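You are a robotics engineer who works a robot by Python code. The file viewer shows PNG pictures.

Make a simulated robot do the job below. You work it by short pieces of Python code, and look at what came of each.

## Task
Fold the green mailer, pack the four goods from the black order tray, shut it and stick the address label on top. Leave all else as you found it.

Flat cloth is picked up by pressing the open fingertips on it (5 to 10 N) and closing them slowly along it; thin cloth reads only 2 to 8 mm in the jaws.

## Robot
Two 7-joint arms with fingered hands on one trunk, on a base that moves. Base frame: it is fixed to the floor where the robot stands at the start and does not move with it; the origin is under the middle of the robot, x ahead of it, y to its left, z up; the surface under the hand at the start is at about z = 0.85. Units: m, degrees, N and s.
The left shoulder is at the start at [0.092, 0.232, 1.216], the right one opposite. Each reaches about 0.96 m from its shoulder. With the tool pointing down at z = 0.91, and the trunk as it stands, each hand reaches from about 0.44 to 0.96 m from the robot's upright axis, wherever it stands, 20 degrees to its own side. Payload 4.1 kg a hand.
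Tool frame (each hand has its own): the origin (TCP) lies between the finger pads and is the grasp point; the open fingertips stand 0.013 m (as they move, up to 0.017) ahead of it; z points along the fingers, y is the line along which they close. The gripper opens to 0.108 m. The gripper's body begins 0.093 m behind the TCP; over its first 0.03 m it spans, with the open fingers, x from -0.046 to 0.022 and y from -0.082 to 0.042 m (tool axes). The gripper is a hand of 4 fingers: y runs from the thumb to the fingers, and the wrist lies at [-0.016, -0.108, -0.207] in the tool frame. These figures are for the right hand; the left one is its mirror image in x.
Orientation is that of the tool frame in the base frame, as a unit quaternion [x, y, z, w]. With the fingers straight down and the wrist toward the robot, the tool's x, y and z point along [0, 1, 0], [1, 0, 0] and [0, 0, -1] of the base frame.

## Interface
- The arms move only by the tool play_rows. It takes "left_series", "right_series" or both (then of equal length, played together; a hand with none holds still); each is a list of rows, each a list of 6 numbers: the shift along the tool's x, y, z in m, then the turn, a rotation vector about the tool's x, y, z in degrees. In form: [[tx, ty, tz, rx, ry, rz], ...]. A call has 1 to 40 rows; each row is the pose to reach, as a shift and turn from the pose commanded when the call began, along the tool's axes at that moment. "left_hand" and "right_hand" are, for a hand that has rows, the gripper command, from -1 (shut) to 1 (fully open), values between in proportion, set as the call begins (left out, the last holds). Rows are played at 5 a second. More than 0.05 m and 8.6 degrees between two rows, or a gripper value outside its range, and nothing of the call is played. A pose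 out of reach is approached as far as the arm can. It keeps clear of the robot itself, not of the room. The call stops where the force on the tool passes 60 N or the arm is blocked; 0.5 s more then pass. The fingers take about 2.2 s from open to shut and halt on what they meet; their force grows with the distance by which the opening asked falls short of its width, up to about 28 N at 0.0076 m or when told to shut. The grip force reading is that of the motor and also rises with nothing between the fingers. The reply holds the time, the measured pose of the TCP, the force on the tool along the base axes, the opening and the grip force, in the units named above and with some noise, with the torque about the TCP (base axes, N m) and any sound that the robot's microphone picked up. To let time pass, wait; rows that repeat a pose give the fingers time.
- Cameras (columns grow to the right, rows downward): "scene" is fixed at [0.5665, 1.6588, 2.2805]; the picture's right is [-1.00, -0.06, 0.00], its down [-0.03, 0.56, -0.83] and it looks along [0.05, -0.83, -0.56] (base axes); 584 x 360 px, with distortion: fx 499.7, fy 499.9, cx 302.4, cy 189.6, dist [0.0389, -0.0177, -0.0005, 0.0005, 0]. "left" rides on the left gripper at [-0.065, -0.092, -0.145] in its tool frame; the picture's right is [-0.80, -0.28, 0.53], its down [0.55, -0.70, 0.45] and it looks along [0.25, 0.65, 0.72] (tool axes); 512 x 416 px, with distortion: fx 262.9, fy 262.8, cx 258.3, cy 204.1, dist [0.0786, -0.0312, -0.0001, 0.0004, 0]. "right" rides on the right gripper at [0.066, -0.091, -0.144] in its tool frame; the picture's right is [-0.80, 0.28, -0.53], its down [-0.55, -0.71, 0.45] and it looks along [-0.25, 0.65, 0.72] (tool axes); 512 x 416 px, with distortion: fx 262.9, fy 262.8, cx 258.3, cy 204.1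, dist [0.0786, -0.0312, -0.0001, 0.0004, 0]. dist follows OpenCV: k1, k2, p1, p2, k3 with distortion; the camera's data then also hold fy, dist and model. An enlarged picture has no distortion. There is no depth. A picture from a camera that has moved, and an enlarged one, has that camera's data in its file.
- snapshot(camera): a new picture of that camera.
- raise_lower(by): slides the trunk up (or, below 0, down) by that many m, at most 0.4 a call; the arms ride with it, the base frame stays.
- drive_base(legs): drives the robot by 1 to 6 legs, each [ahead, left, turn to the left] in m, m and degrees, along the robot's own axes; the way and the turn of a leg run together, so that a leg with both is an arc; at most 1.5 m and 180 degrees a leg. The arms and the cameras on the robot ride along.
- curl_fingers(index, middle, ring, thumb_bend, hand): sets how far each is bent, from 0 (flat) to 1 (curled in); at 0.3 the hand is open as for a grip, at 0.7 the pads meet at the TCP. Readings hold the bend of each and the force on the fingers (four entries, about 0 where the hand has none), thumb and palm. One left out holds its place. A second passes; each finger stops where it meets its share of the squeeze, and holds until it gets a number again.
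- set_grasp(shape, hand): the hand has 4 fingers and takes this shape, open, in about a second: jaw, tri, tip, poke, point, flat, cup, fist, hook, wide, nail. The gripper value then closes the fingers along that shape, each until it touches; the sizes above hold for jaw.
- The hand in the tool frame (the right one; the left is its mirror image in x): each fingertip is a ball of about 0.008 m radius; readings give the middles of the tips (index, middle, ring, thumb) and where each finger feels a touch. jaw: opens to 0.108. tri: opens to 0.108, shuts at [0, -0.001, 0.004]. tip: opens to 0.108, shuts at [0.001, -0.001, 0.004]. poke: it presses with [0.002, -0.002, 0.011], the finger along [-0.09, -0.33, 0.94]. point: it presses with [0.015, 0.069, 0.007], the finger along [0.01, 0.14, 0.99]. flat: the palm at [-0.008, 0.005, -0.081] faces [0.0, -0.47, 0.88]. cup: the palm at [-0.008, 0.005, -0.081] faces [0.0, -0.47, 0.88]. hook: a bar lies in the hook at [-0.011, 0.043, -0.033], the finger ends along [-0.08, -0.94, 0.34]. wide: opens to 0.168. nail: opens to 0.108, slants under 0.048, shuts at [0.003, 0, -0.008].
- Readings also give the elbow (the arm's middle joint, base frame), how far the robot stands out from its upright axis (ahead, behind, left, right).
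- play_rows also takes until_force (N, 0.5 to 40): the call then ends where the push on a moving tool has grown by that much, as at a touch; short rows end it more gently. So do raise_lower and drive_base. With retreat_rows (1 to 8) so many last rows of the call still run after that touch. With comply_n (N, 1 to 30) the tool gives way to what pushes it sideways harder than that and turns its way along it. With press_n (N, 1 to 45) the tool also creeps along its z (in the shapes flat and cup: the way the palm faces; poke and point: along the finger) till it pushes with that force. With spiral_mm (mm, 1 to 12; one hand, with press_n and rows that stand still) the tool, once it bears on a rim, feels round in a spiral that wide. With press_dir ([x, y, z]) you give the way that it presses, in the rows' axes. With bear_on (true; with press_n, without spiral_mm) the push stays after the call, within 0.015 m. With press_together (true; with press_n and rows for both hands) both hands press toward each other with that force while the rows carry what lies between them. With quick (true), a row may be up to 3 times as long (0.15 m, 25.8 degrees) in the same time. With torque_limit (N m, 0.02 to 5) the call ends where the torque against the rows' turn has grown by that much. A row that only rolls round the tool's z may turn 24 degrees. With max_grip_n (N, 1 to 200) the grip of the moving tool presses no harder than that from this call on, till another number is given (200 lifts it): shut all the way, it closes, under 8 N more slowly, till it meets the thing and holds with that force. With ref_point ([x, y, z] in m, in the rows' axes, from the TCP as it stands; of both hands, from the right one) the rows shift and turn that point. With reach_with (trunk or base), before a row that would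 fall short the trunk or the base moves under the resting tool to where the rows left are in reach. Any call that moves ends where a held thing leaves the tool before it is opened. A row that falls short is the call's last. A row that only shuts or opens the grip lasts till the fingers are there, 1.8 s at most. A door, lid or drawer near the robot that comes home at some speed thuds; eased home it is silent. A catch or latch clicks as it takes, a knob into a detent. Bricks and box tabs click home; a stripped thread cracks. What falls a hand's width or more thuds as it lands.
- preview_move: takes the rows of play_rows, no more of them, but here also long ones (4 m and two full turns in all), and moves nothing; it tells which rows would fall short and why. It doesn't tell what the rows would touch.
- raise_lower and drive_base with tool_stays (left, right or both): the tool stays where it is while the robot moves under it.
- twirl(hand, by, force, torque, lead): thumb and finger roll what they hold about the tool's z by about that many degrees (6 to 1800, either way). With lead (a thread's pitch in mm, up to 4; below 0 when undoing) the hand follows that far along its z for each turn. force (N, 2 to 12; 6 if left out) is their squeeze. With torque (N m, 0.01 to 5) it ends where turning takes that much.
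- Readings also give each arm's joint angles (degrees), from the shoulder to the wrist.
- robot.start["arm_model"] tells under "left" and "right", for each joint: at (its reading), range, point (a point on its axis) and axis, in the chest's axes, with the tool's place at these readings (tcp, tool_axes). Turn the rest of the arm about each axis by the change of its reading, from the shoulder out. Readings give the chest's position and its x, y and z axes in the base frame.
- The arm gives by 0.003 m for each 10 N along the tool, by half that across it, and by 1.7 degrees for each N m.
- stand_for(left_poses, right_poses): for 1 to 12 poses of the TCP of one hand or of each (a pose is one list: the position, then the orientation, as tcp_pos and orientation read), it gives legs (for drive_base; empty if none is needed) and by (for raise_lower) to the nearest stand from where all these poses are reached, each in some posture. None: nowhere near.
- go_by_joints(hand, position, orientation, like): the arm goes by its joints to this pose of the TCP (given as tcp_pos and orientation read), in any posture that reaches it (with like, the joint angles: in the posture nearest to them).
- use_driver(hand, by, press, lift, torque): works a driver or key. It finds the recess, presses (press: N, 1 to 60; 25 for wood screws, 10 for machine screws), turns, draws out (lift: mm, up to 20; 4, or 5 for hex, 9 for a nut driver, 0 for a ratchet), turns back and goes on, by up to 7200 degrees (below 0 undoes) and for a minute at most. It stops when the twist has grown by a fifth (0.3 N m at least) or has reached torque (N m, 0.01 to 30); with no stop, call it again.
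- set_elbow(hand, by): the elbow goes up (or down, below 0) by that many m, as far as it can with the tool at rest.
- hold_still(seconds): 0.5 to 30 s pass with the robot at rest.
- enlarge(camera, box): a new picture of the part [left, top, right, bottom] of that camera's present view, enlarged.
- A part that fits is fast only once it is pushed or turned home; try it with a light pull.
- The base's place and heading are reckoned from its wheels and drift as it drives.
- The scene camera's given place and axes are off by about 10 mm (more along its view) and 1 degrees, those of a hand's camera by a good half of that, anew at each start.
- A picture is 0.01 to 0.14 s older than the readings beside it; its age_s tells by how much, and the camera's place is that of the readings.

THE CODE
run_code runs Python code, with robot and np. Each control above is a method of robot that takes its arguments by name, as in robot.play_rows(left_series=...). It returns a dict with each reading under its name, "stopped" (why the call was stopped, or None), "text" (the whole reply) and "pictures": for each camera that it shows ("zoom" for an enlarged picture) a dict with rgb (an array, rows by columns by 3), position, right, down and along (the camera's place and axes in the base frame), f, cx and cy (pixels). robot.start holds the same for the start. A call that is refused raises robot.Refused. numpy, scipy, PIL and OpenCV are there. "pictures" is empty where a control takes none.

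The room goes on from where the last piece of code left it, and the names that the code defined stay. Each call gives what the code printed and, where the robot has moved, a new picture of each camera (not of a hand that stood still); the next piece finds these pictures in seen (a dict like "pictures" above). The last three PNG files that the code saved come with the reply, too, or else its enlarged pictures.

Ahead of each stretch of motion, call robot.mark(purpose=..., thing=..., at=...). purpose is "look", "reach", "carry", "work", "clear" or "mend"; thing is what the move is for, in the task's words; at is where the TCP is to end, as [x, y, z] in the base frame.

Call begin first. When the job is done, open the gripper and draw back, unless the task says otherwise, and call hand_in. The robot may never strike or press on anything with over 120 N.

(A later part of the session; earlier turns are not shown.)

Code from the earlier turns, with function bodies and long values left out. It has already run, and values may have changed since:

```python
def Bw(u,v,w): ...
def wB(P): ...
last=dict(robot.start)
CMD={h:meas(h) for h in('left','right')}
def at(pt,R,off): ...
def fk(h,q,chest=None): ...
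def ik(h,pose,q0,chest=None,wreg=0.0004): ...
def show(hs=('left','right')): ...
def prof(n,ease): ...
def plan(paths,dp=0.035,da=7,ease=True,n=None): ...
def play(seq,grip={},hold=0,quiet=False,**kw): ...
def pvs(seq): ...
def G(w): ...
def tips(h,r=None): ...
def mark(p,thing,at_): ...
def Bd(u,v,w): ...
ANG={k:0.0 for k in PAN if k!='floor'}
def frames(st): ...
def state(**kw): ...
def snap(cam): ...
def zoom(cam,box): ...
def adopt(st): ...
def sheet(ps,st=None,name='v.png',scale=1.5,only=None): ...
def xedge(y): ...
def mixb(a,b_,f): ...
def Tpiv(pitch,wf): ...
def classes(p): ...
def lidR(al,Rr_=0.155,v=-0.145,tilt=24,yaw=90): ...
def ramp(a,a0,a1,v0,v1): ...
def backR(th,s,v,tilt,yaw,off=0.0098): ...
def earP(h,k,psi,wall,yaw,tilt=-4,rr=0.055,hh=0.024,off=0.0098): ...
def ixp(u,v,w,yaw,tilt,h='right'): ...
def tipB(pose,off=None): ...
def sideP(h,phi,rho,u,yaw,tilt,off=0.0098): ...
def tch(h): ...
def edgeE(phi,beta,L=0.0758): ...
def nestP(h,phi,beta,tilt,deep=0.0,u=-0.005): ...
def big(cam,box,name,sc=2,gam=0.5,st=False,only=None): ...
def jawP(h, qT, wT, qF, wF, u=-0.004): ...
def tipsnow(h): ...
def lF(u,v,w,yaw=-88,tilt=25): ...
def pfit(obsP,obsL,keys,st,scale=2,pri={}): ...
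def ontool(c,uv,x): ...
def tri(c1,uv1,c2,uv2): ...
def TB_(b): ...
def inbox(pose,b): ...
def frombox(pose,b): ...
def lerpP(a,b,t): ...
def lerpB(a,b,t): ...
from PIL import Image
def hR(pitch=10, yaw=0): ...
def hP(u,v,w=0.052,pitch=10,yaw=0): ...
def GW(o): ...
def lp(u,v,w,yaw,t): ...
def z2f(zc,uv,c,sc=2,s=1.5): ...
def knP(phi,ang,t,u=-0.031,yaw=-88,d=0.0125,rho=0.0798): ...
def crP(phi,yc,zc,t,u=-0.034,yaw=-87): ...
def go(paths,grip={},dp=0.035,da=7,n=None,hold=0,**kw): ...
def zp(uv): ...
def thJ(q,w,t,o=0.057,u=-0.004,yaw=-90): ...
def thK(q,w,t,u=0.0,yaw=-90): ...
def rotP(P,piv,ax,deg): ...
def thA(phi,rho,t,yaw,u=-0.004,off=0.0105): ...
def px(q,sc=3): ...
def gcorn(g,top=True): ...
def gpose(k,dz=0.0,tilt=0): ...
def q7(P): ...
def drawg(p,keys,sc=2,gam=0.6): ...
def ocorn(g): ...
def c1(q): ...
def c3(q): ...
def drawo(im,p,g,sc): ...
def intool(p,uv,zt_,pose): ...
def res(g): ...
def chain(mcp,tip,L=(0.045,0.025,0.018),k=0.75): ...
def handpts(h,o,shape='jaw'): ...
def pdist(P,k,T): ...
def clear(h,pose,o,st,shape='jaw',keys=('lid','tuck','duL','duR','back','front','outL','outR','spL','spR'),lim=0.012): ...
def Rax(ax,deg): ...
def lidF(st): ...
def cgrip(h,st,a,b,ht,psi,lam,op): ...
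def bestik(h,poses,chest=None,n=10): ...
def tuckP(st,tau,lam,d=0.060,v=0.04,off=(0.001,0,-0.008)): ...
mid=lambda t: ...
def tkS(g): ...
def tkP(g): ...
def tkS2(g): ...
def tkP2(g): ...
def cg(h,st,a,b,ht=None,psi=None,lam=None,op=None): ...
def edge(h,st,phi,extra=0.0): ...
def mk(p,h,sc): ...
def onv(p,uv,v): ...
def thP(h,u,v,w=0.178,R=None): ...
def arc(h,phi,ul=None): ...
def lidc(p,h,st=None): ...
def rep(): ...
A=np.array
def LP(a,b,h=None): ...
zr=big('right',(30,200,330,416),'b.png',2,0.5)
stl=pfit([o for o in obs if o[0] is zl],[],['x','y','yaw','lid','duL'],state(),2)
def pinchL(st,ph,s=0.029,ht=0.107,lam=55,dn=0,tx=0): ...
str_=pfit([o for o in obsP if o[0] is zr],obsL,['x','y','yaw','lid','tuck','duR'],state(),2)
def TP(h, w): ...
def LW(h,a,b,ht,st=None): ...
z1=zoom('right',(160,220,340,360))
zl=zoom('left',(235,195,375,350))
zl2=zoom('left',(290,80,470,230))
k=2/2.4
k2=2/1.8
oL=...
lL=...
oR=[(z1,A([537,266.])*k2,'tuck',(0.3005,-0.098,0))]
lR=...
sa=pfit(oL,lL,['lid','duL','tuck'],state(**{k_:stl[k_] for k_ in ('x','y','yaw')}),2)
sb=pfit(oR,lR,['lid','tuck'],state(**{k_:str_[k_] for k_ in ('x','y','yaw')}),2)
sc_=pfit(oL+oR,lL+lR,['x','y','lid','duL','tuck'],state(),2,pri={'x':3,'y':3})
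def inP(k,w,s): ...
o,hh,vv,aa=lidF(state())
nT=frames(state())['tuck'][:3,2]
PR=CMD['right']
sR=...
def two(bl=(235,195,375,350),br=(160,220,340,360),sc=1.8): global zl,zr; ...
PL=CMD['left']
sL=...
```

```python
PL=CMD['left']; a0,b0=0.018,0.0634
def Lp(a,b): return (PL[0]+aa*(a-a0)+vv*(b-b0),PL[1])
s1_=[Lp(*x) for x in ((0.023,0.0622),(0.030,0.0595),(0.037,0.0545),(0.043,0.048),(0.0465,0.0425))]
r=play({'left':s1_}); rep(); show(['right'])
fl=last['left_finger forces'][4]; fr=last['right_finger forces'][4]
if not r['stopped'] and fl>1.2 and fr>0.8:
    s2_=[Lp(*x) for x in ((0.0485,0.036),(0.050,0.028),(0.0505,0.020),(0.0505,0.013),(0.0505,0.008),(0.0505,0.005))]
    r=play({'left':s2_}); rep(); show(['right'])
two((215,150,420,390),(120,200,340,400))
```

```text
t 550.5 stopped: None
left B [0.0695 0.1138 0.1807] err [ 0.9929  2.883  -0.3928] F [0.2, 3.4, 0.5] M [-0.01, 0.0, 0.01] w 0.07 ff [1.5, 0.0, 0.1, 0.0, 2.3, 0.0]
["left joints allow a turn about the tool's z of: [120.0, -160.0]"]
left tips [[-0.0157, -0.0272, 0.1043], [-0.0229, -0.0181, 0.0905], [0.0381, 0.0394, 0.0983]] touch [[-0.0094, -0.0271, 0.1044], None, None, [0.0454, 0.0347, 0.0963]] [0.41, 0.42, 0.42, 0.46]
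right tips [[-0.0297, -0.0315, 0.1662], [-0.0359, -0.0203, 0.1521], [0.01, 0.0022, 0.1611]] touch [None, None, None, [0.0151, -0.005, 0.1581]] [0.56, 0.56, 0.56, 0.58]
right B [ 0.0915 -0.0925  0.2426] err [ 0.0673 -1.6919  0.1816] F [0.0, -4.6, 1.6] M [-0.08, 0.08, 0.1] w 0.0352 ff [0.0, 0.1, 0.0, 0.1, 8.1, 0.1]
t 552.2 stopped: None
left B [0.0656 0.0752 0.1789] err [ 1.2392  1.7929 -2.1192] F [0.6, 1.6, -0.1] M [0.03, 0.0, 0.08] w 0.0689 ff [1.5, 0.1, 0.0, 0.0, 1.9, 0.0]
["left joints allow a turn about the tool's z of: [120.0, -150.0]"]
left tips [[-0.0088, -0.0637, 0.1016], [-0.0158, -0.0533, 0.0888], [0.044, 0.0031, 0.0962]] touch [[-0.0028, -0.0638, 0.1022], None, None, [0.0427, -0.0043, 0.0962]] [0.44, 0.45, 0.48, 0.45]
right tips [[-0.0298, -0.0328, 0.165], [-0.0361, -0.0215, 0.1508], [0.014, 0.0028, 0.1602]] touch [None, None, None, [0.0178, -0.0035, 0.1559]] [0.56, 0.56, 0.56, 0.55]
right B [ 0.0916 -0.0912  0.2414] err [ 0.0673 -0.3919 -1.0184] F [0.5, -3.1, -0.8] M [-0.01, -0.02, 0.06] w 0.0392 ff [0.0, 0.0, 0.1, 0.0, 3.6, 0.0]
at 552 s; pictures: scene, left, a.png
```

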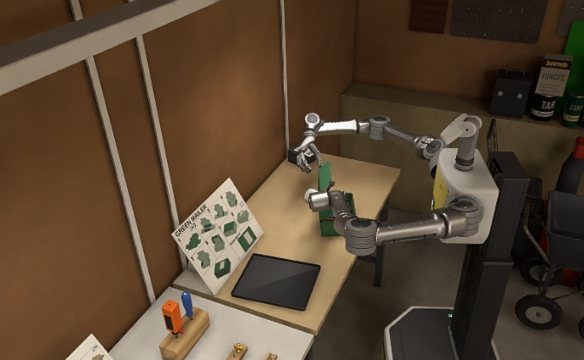

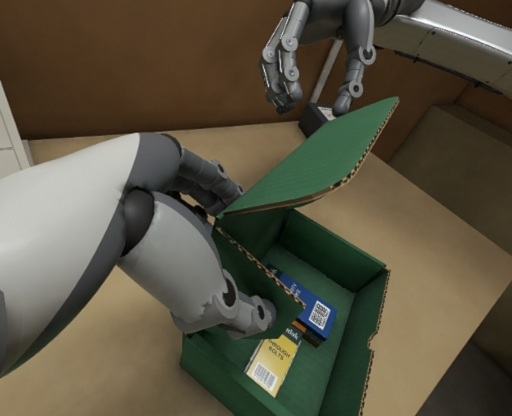

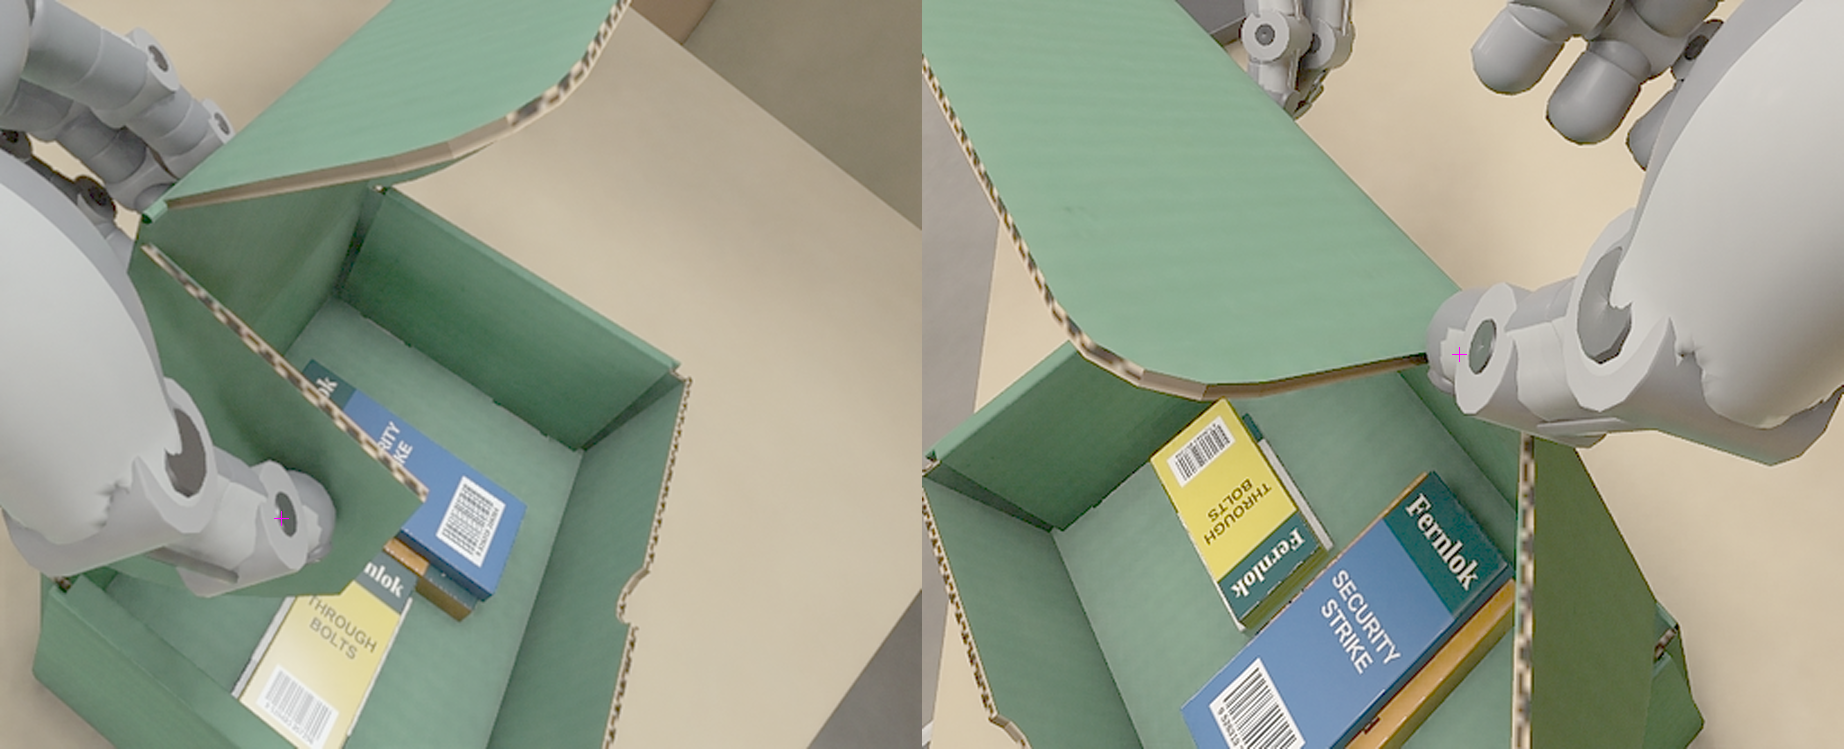

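```python
k=2/1.8
oL=[(zl,A([688,379.])*k,'front',(-0.1526,-0.1108,0)),(zl,A([147,248.])*k,'duL',(0.292,0.1025,0)),(zl,A([424,495.])*k,'duL',(0.2669,0.1705,0)),(zl,A([340,593.])*k,'duL',(0.2167,0.1705,-0.0013)),(zl,A([33,672.])*k,'floor',(0.0765,0.1145,-0.0013)),(zl,A([170,204.])*k,'tuck',(0.3005,0.098,0)),(zl,A([452,152.])*k,'tuck',(0.359,0.095,0))]
oR=[(zr,A([1703-922,722.])*k,'floor',(0.0765,-0.1145,-0.0013)),(zr,A([1207-922,392.])*k,'tuck',(0.359,-0.095,0))]
lR=[(zr,A([1525-922,740.])*k,'duR',((0.292,-0.1025,0),(0.2669,-0.1705,0))),(zr,A([1527-922,460.])*k,'duR',((0.292,-0.1025,0),(0.2669,-0.1705,0))),(zr,A([1400-922,363.])*k,'tuck',((0.2987,-0.098,0),(0.348,-0.098,0)))]
lL=[(zl,A([612,740.])*k,'front',((-0.1526,-0.1108,0),(-0.1526,0.1108,0)))]
st=pfit(oL+oR,lL+lR,['x','y','yaw','lid','duL','duR','tuck'],state(duL=92),2)
st2=pfit(oL+oR,lL+lR,['x','y','yaw','lid','duL','duR','tuck','back'],state(duL=92),2)
adopt(st); rep()
for v in (0.1145,-0.1145):
    p=Bw(-0.078,v,0); print(p,p[0]-xedge(p[1]))
cl=snap('left'); cr=snap('right'); sheet([cl,cr],state(),'v.png',1.9)
```

```text
{'x': 0.52, 'y': -0.2177, 'yaw': 4.4309, 'lid': 4.7584, 'duL': 95.4872, 'duR': 49.7161, 'tuck': 45.0786} [ -2. -10. -10.  -5.  -3.  -2.  -2.   1.   4.   4.  -5.   1.  15.  -4.   3.   8. -11.  -5.   0.   2.  -8.   3.]
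{'x': 0.5201, 'y': -0.2177, 'yaw': 4.4119, 'lid': 4.0034, 'duL': 95.3799, 'duR': 49.5657, 'tuck': 45.4074, 'back': 85.4465} [ -2. -10. -10.  -5.  -3.  -2.  -0.   1.   4.   3.  -6.   1.  15.  -4.   3.   8. -11.  -5.   1.   2.  -8.   3.]
left tips [[-0.0077, -0.0598, 0.1018], [-0.0145, -0.0492, 0.0892], [0.0477, 0.0048, 0.0951]] touch [[-0.0016, -0.0601, 0.1023], None, None, [0.0461, -0.0026, 0.0952]] [0.44, 0.45, 0.48, 0.45]
right tips [[-0.0316, -0.0376, 0.1657], [-0.0386, -0.0266, 0.1517], [0.0107, -0.0002, 0.1599]] touch [None, None, None, [0.0146, -0.0064, 0.1555]] [0.56, 0.56, 0.56, 0.55]
[ 0.4334 -0.1096  0.8495] 0.04380180939883799
[ 0.451  -0.3379  0.8495] 0.14528524398608067
at 552 s; pictures: v.png
```

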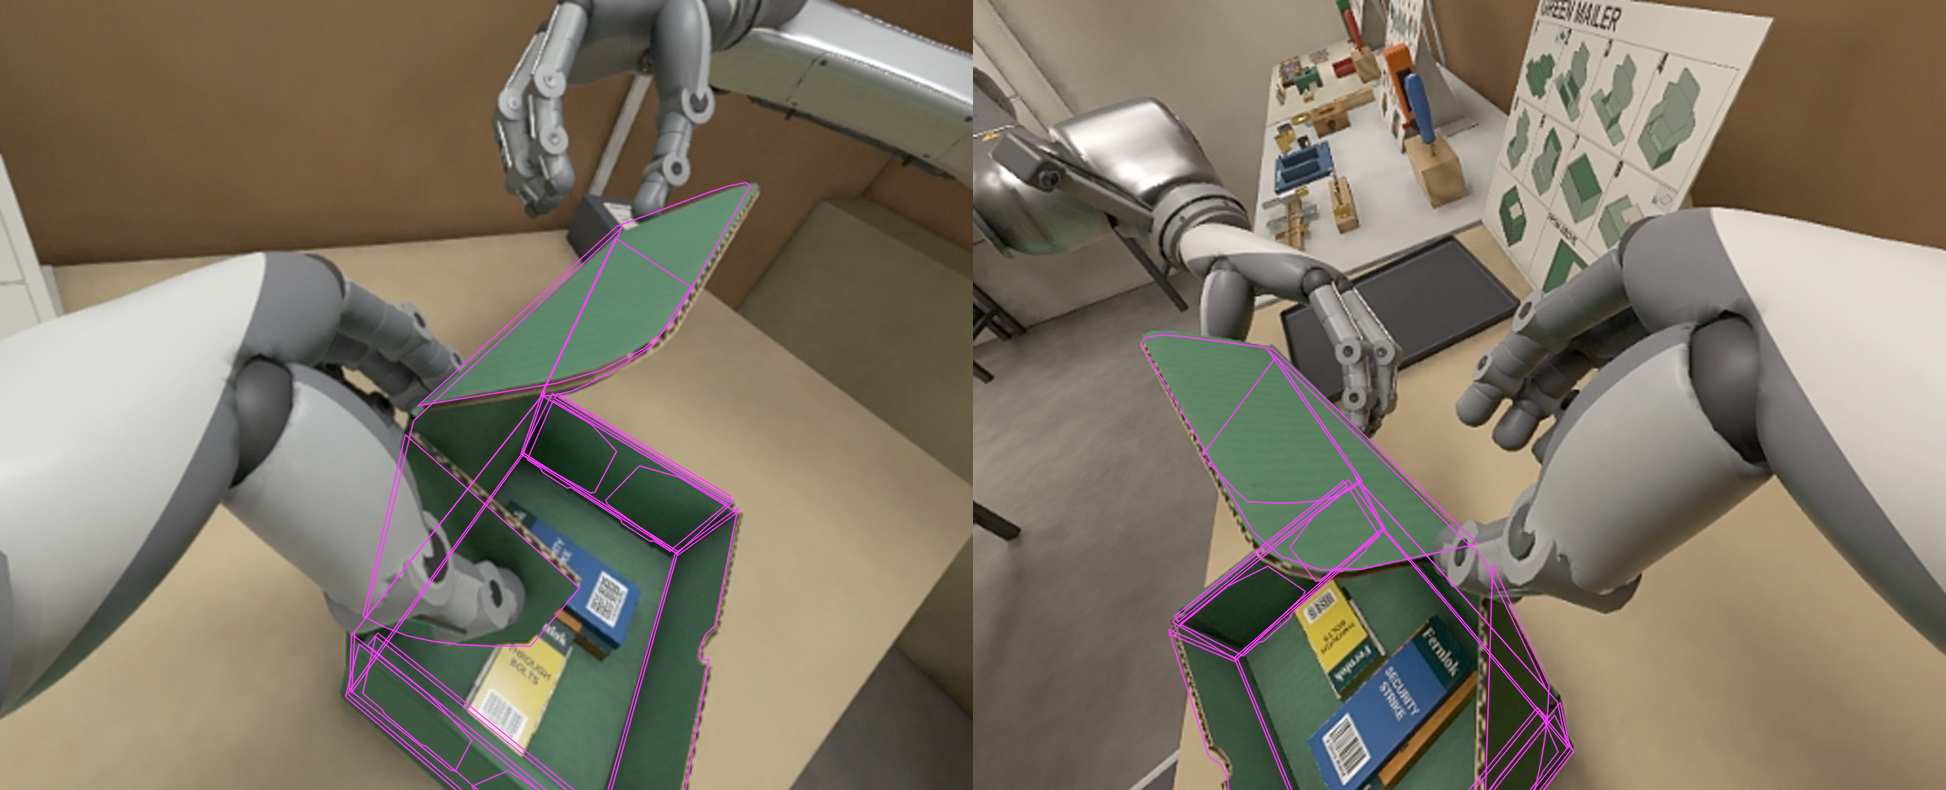

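```python
o,hh,vv,aa=lidF(state()); PL=CMD['left']; RR=CMD['right'][1]
def THo(h,op): 
    c=(op+0.0155)/2; return np.array([(1 if h=='left' else -1)*0.007*c/0.061,-c,0.0033])
print(last['right_fingertips'][3],THo('right',0.039))
def Rp(a,b,ht,op=0.056): return at(LW('right',a,b-0.002,ht),RR,THo('right',op))
wR=[Rp(0.019,0.016,0.158),Rp(0.023,0.038,0.135),Rp(0.031,0.046,0.104),Rp(0.0345,0.040,0.097)]
sR=plan({'right':wR},dp=0.015)['right']
sR+=[Rp(a,b,0.097) for a,b in ((0.038,0.035),(0.042,0.028),(0.045,0.021),(0.047,0.014),(0.048,0.008),(0.048,0.0035),(0.048,0.0015))]
n=len(sR); e=np.interp(np.arange(n),[0,2,n-7,n-2,n-1],[0.004,0.008,0.008,0.0005,0])
sL=[(PL[0]+vv*x,PL[1]) for x in e]
print(n,pvs({'left':sL,'right':sR}))
for p,ph in ((sR[1],50),(sR[3],50),(sR[5],50),(sR[-8],50),(sR[-1],96)): print(clear('right',p,0.056,state(duR=ph),lim=0.008))
mark('work','right dust flap of the green mailer',sR[-1][0])
r=play({'left':sL,'right':sR},{'right':G(0.056)}); rep()
cl=snap('left'); cr=snap('right'); sheet([cl,cr],state(duR=95),'v.png',1.9)
```

```text
[-0.0014, -0.0297, 0.0029] [-0.0031 -0.0272  0.0033]
15 ['every row is in reach']
{}
{}
{'thT/duR': 5.9}
{'thT/duR': -0.8}
{'ixT/lid': -0.5, 'miT/lid': 6.1, 'thT/duR': -3.3}
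t 555.8 stopped: None
left B [0.0633 0.0776 0.1807] err [-0.7608  1.0929 -0.3192] F [-0.7, 1.7, -0.6] M [0.0, 0.01, -0.03] w 0.0754 ff [0.0, 0.0, 0.0, 0.0, 1.6, 0.0]
right B [ 0.0643 -0.0837  0.1816] err [-0.5009 -1.3831  0.711 ] F [0.5, -1.9, 0.6] M [0.02, 0.04, 0.08] w 0.0572 ff [0.0, 0.0, 0.1, 0.1, 2.7, 0.0]
["left joints allow a turn about the tool's z of: [120.0, -150.0]", "right joints allow a turn about the tool's z of: [10.0, -70.0]"]
left tips [[-0.007, -0.0628, 0.1046], [-0.0151, -0.053, 0.0903], [0.0528, 0.0072, 0.0966]] touch [None, None, None, [0.053, -0.0005, 0.0973]] [0.42, 0.42, 0.42, 0.42]
right tips [[-0.0053, -0.0452, 0.106], [-0.0125, -0.035, 0.0922], [0.049, 0.0023, 0.0982]] touch [None, None, None, [0.0478, -0.0063, 0.0993]] [0.49, 0.5, 0.49, 0.48]
at 556 s; pictures: scene, right, left, v.png
```

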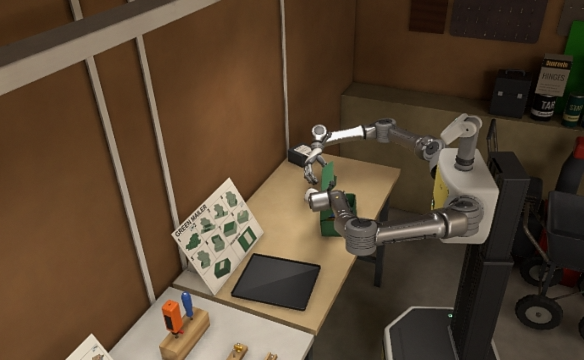

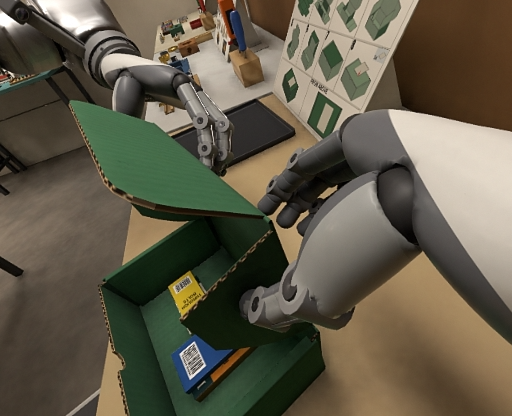

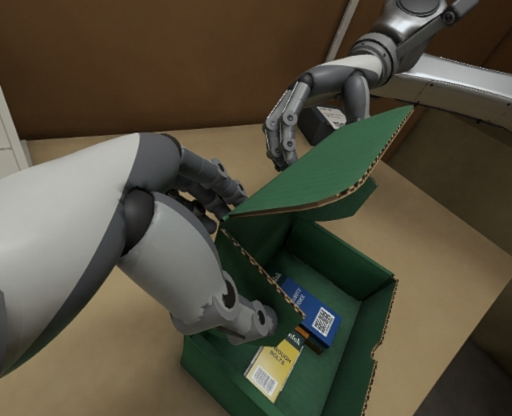

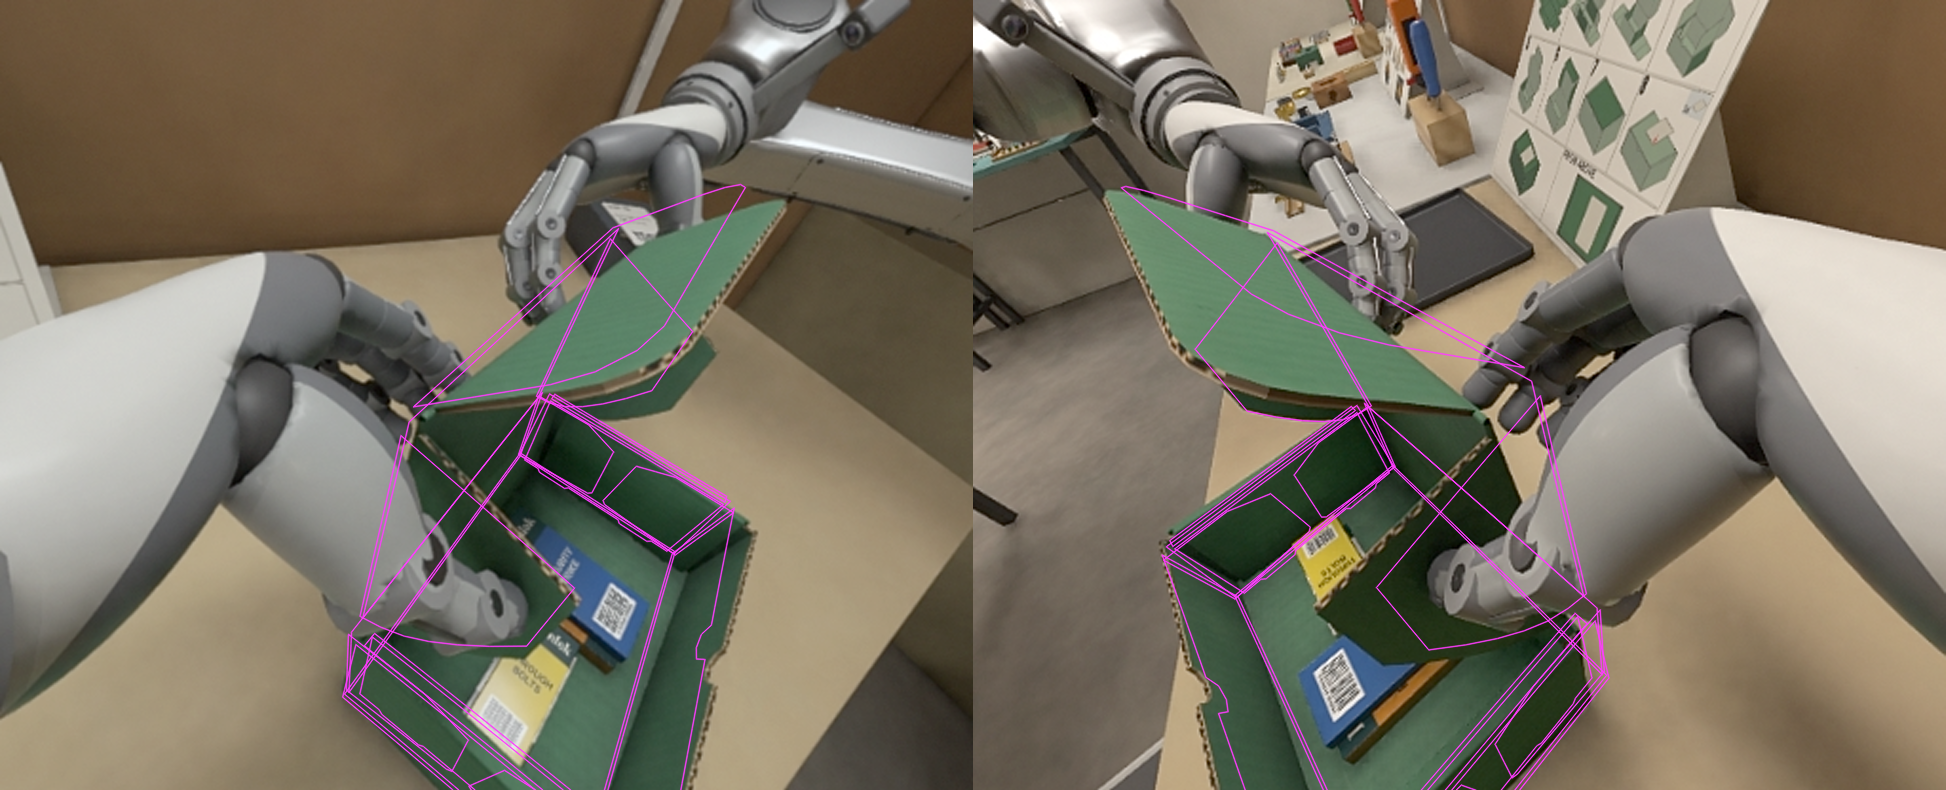

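```python
zl=big('left',(175,160,420,416),'a.png',2,0.5)
zr=big('right',(85,180,345,416),'b.png',2,0.45)
```

```text
at 556 s; pictures: a.png, b.png
```

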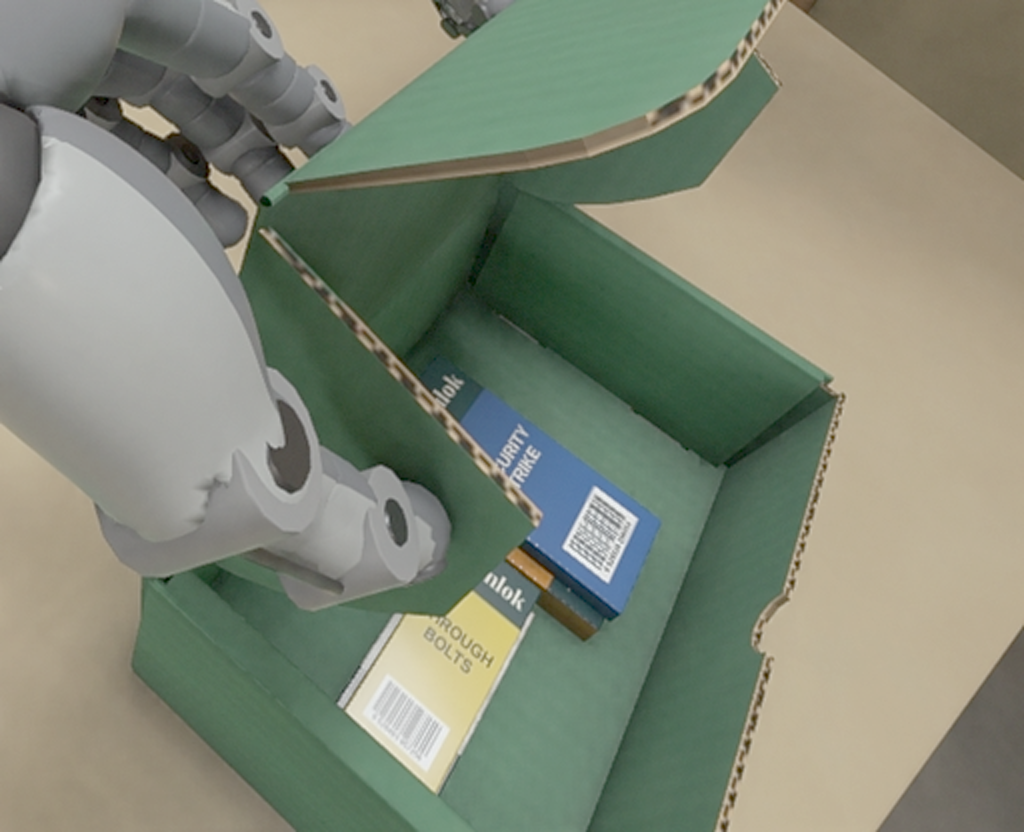

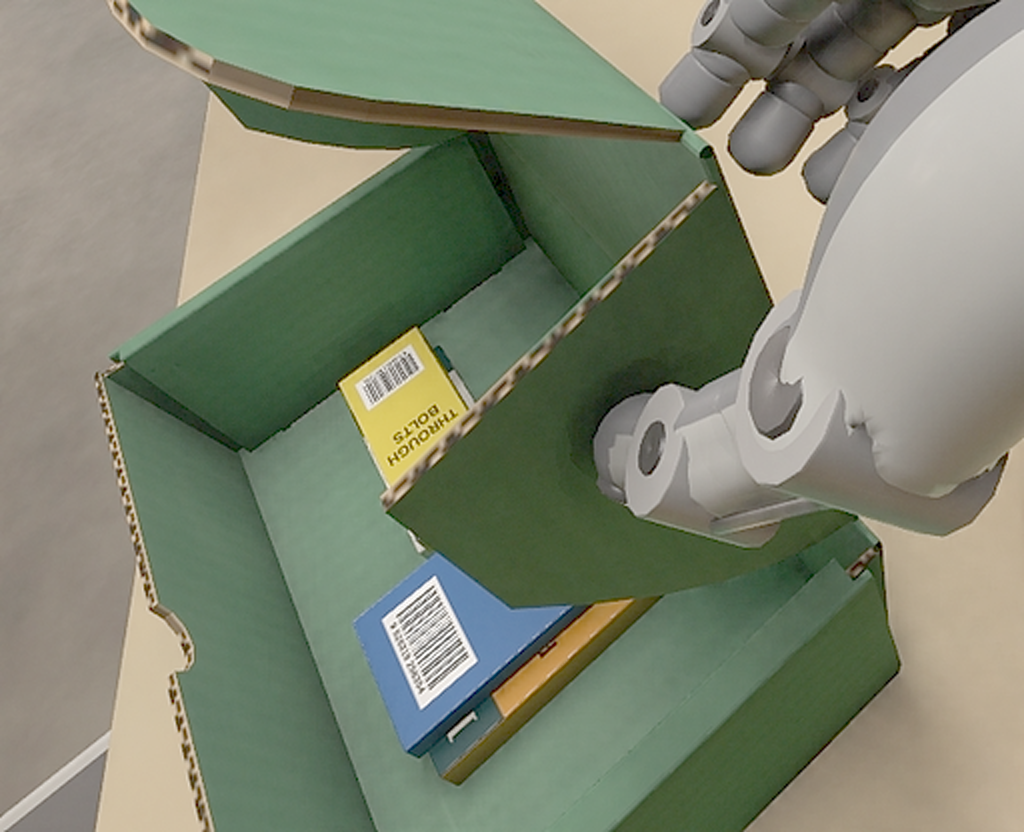

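```python
oL=[(zl,A([840,396.]),'front',(-0.1526,-0.1108,0)),(zl,A([266,232.]),'duL',(0.292,0.1025,0)),(zl,A([537,520.]),'duL',(0.2669,0.1705,0)),(zl,A([445,613.]),'duL',(0.2167,0.1705,-0.0013)),(zl,A([133,665.]),'floor',(0.0765,0.1145,-0.0013)),(zl,A([290,188.]),'tuck',(0.3005,0.098,0)),(zl,A([585,147.]),'tuck',(0.359,0.095,0)),(zl,A([780,86.]),'duR',(0.2669,-0.1705,0.0013)),(zl,A([699,186.]),'duR',(0.2167,-0.1705,0.0013))]
oR=[(zr,A([900,667.]),'floor',(0.0765,-0.1145,-0.0013)),(zr,A([292,97.]),'tuck',(0.359,-0.095,0)),(zr,A([681,135.]),'tuck',(0.3005,-0.098,0)),(zr,A([711,184.]),'duR',(0.292,-0.1025,0)),(zr,A([386,503.]),'duR',(0.2669,-0.1705,0)),(zr,A([514,608.]),'duR',(0.2167,-0.1705,-0.0013)),(zr,A([99,376.]),'front',(-0.1526,0.1108,0)),(zr,A([246,128.]),'duL',(0.2167,0.1705,0.0013))]
lL=[(zl,A([724,825.]),'front',((-0.1526,-0.1108,0),(-0.1526,0.1108,0)))]; lR=[(zr,A([207,825.]),'front',((-0.1526,-0.1108,0),(-0.1526,0.1108,0)))]
keys=['x','y','yaw','lid','duL','duR','tuck']
st=pfit(oL+oR,lL+lR,keys,state(duR=95),2); sa=pfit(oL,lL,keys,st,2); sb=pfit(oR,lR,keys,st,2); pfit(oL+oR,lL+lR,keys+['back'],st,2)
adopt(st); rep()
```

```text
{'x': 0.5122, 'y': -0.2146, 'yaw': 0.0885, 'lid': 6.3129, 'duL': 94.4683, 'duR': 99.1932, 'tuck': 43.6183} [  1.  -1.  -9.  -4.  -5.  -4.  -5.  -0.  -2.   3.  -3.   2.  13.  -1.  -8.  -1.  -5.  -1.   4.   8. -20.  -9.   3.   1.  11.  -4.   5.  -1.   2.   2.  -6.   6.   2.   3.   2.  -9.]
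{'x': 0.5113, 'y': -0.2141, 'yaw': -0.2079, 'lid': 6.2907, 'duL': 94.9936, 'duR': 97.1993, 'tuck': 42.658} [ 4.  2. -8. -2. -3. -3. -4.  0. -2.  3. -1.  3. 13. -5. -2. -0.  0. -1. -0.]
{'x': 0.5132, 'y': -0.2141, 'yaw': -0.0227, 'lid': 6.5357, 'duL': 92.6598, 'duR': 99.0375, 'tuck': 44.0853} [  5.   6. -20.  -6.   3.  -1.  11.  -5.   7.  -3.   5.  -1.  -3.   2.   3.  -2.  -5.]
{'x': 0.513, 'y': -0.2146, 'yaw': 0.0986, 'lid': 4.0679, 'duL': 94.2114, 'duR': 99.1078, 'tuck': 44.501, 'back': 86.5619} [ -1.  -3.  -9.  -5.  -3.  -4.  -2.   2.  -4.   1.  -3.   1.  14.  -1.  -6.  -3.  -2.  -2.   6.   7. -19.  -9.   4.  -1.  12.  -5.   1.  -2.  -2.   4.  -4.   4.  -2.   2.   5.  -6.]
left tips [[-0.0143, -0.0593, 0.1042], [-0.0213, -0.0489, 0.0898], [0.0508, 0.006, 0.098]] touch [None, None, None, [0.0504, -0.0017, 0.0987]] [0.42, 0.42, 0.42, 0.42]
right tips [[-0.02, -0.0489, 0.1055], [-0.0276, -0.0393, 0.0915], [0.0308, 0.0026, 0.0991]] touch [None, None, None, [0.0301, -0.006, 0.1002]] [0.49, 0.5, 0.49, 0.48]
at 556 s; pictures: none, as the robot has not moved
```

```python
o,hh,vv,aa=lidF(state()); PL=CMD['left']; PR=CMD['right']
def swing(P,s,f,tot,adv,sq,shr=0.003,dh=0.003):
    g=min(1,f*2.5)
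    Q=(P[0]+aa*adv*g-vv*s*sq*g-hh*shr*f,P[1]); Q=rotP(Q,o,-vv,tot*f); return (Q[0]-Bd(1,0,0)*dh*f,Q[1])
fs=prof(12,True)
sL=[swing(PL,1,f,47,0.003,0.001) for f in fs]; sR=[swing(PR,-1,f,47,0.010,0.0005) for f in fs]
print(wB(sL[-1][0]),wB(sR[-1][0]),pvs({'left':sL,'right':sR}))
s48=state(lid=ANG['lid']+46)
print(clear('left',sL[-1],0.076,s48,lim=0.015)); print(clear('right',sR[-1],0.056,s48,lim=0.015))
for h,s_ in (('left',sL),('right',sR)):
    q=np.array(last[h+'_joint angles'])
    for P in s_: q,e1,e2=ik(h,P,q)
    print(h,q.round(0),e1,np.round(fk(h,q)[2],2)[[3,5,6]].tolist())
```

```text
[-0.0063  0.0769  0.1322] [-0.0021 -0.0799  0.1363] ['every row is in reach']
{'ixT/lid': 1.5, 'miT/lid': 9.0, 'palm/lid': 13.2, 'ix/tuck': 14.6, 'palm/tuck': 13.6, 'thT/duL': 0.3, 'thT/spL': 14.0}
{'ixT/lid': 0.2, 'miT/lid': 7.5, 'thT/duR': -1.6}
left [ 54.  36. -73. 125.   5. -40.  74.] 8.199995392794745e-07 [[0.39, 0.39, 1.02], [0.43, 0.06, 1.08], [0.45, 0.01, 1.07]]
right [  3.  73. -15. 106. -38.  41. 114.] 1.1368492650232554e-06 [[0.11, -0.6, 1.07], [0.43, -0.49, 1.08], [0.46, -0.45, 1.07]]
at 556 s; pictures: scene
```

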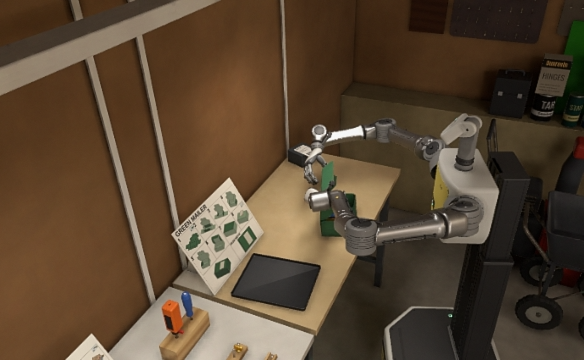

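```python
mark('work','lid of the green mailer',sR[-1][0])
r=play({'left':sL,'right':sR})
ANG['lid']+=45; rep()
cl=snap('left'); cr=snap('right'); sheet([cl,cr],state(),'v.png',1.9)
zs=big('scene',(280,135,400,245),'c.png',2,0.7)
```

```text
t 558.7 stopped: None
left B [-0.0074  0.0794  0.1326] err [-1.108   2.5041  0.3954] F [0.6, 1.3, -0.4] M [0.02, -0.01, -0.02] w 0.0742 ff [0.2, 0.0, 0.1, 0.0, 1.4, 0.0]
right B [-0.0027 -0.0797  0.138 ] err [-0.6791  0.1415  1.6754] F [0.4, -1.2, 3.6] M [0.01, 0.01, -0.02] w 0.0571 ff [2.3, 0.1, 0.0, 0.0, 1.7, 0.1]
["left joints allow a turn about the tool's z of: [320.0, -110.0]", "right joints allow a turn about the tool's z of: [40.0, -300.0]"]
left tips [[-0.0069, -0.0602, 0.1062], [-0.0136, -0.0483, 0.0911], [0.0584, 0.0072, 0.0973]] touch [None, None, None, [0.0581, -0.0007, 0.0965]] [0.41, 0.42, 0.42, 0.44]
right tips [[-0.0069, -0.0511, 0.1056], [-0.0138, -0.041, 0.0921], [0.0455, -0.0012, 0.0966]] touch [[-0.0003, -0.0518, 0.1066], None, None, [0.0445, -0.008, 0.0981]] [0.49, 0.5, 0.49, 0.52]
at 559 s; pictures: scene, right, left, v.png, c.png
```

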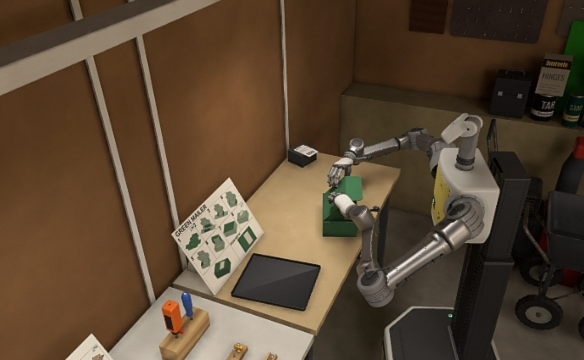

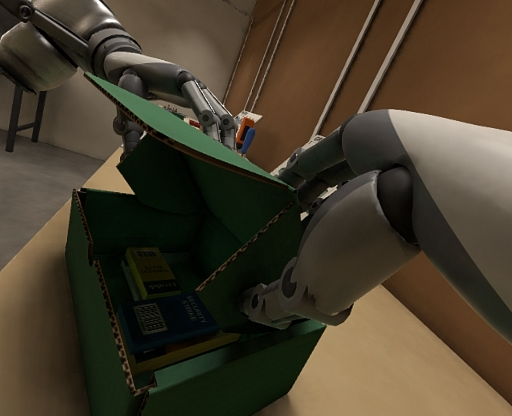

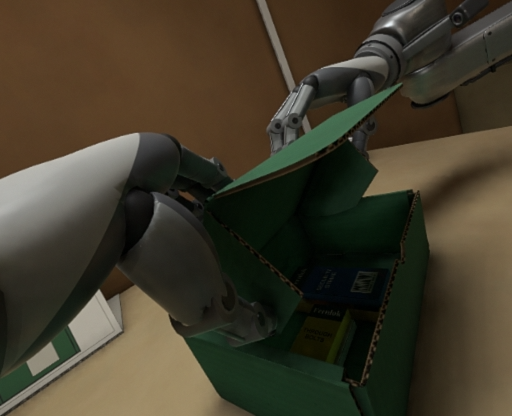

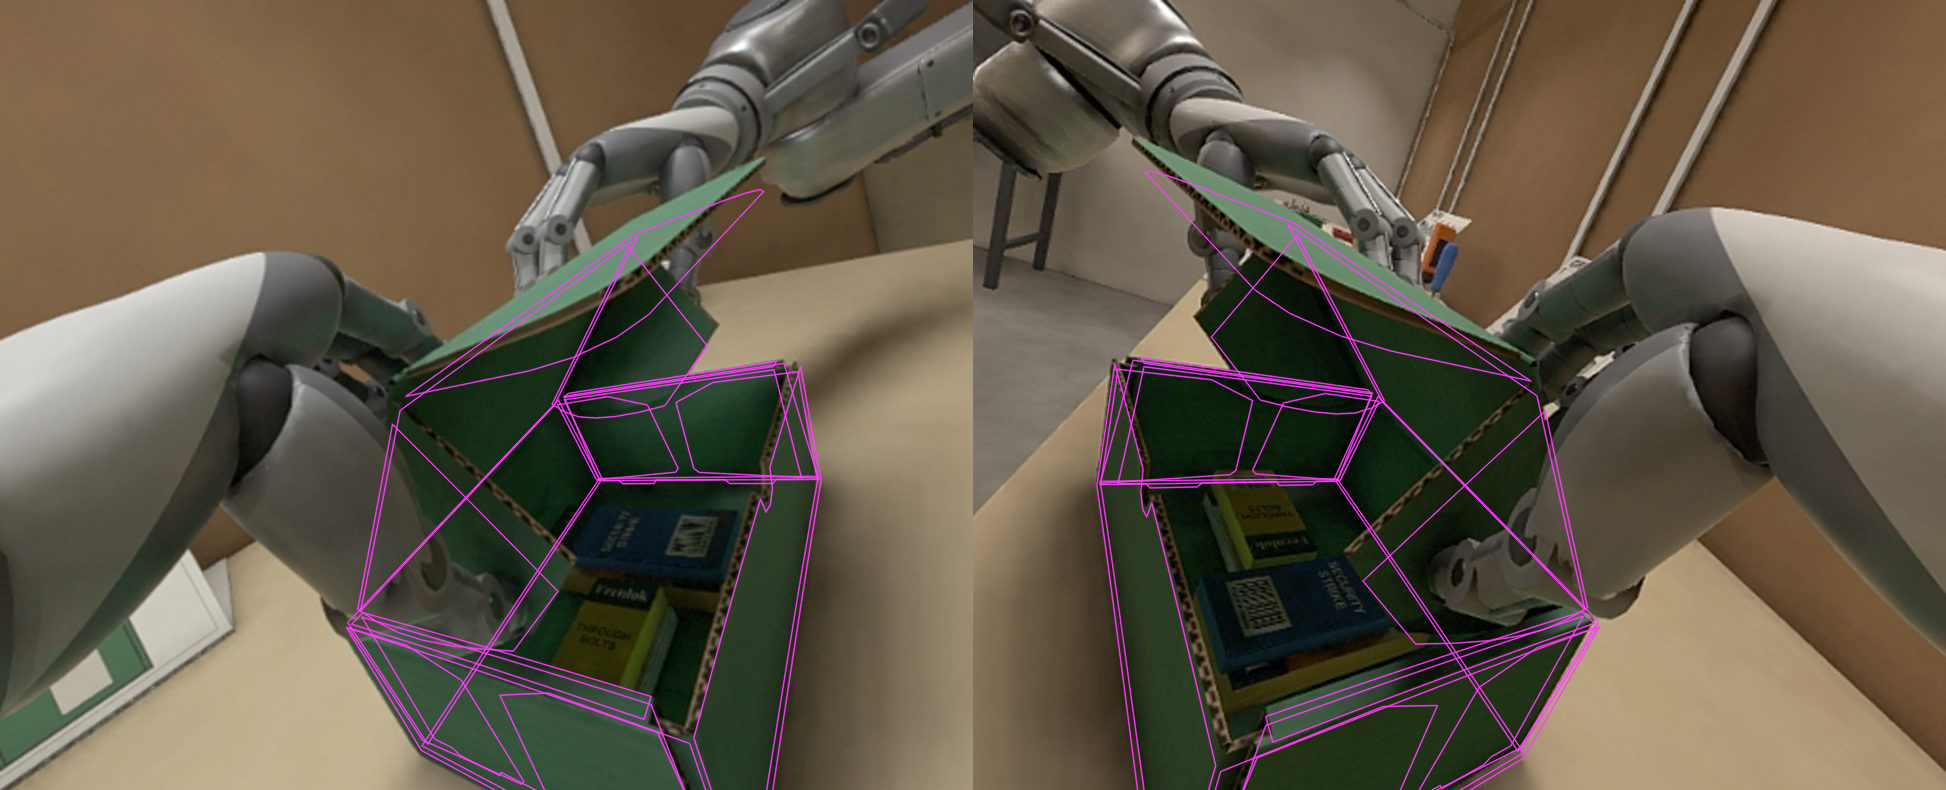

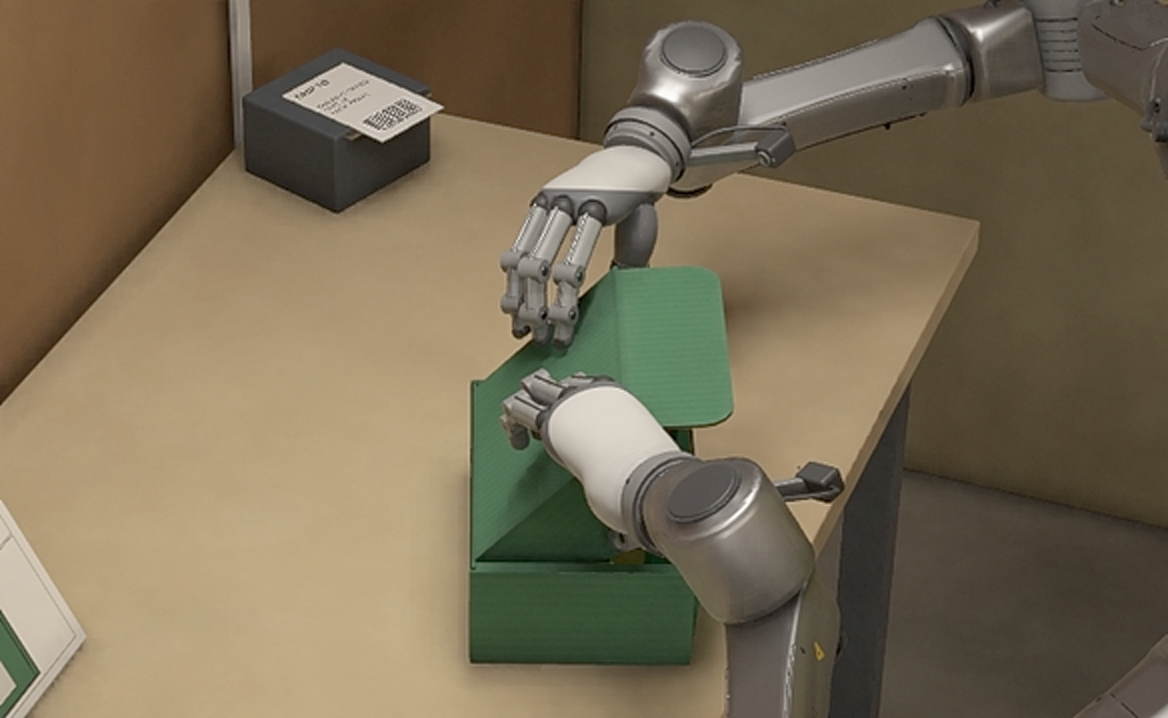

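```python
zl=big('left',(175,140,445,400),'a.png',2,0.4)
zr=big('right',(55,140,345,416),'b.png',2,0.38)
```

```text
at 559 s; pictures: a.png, b.png
```

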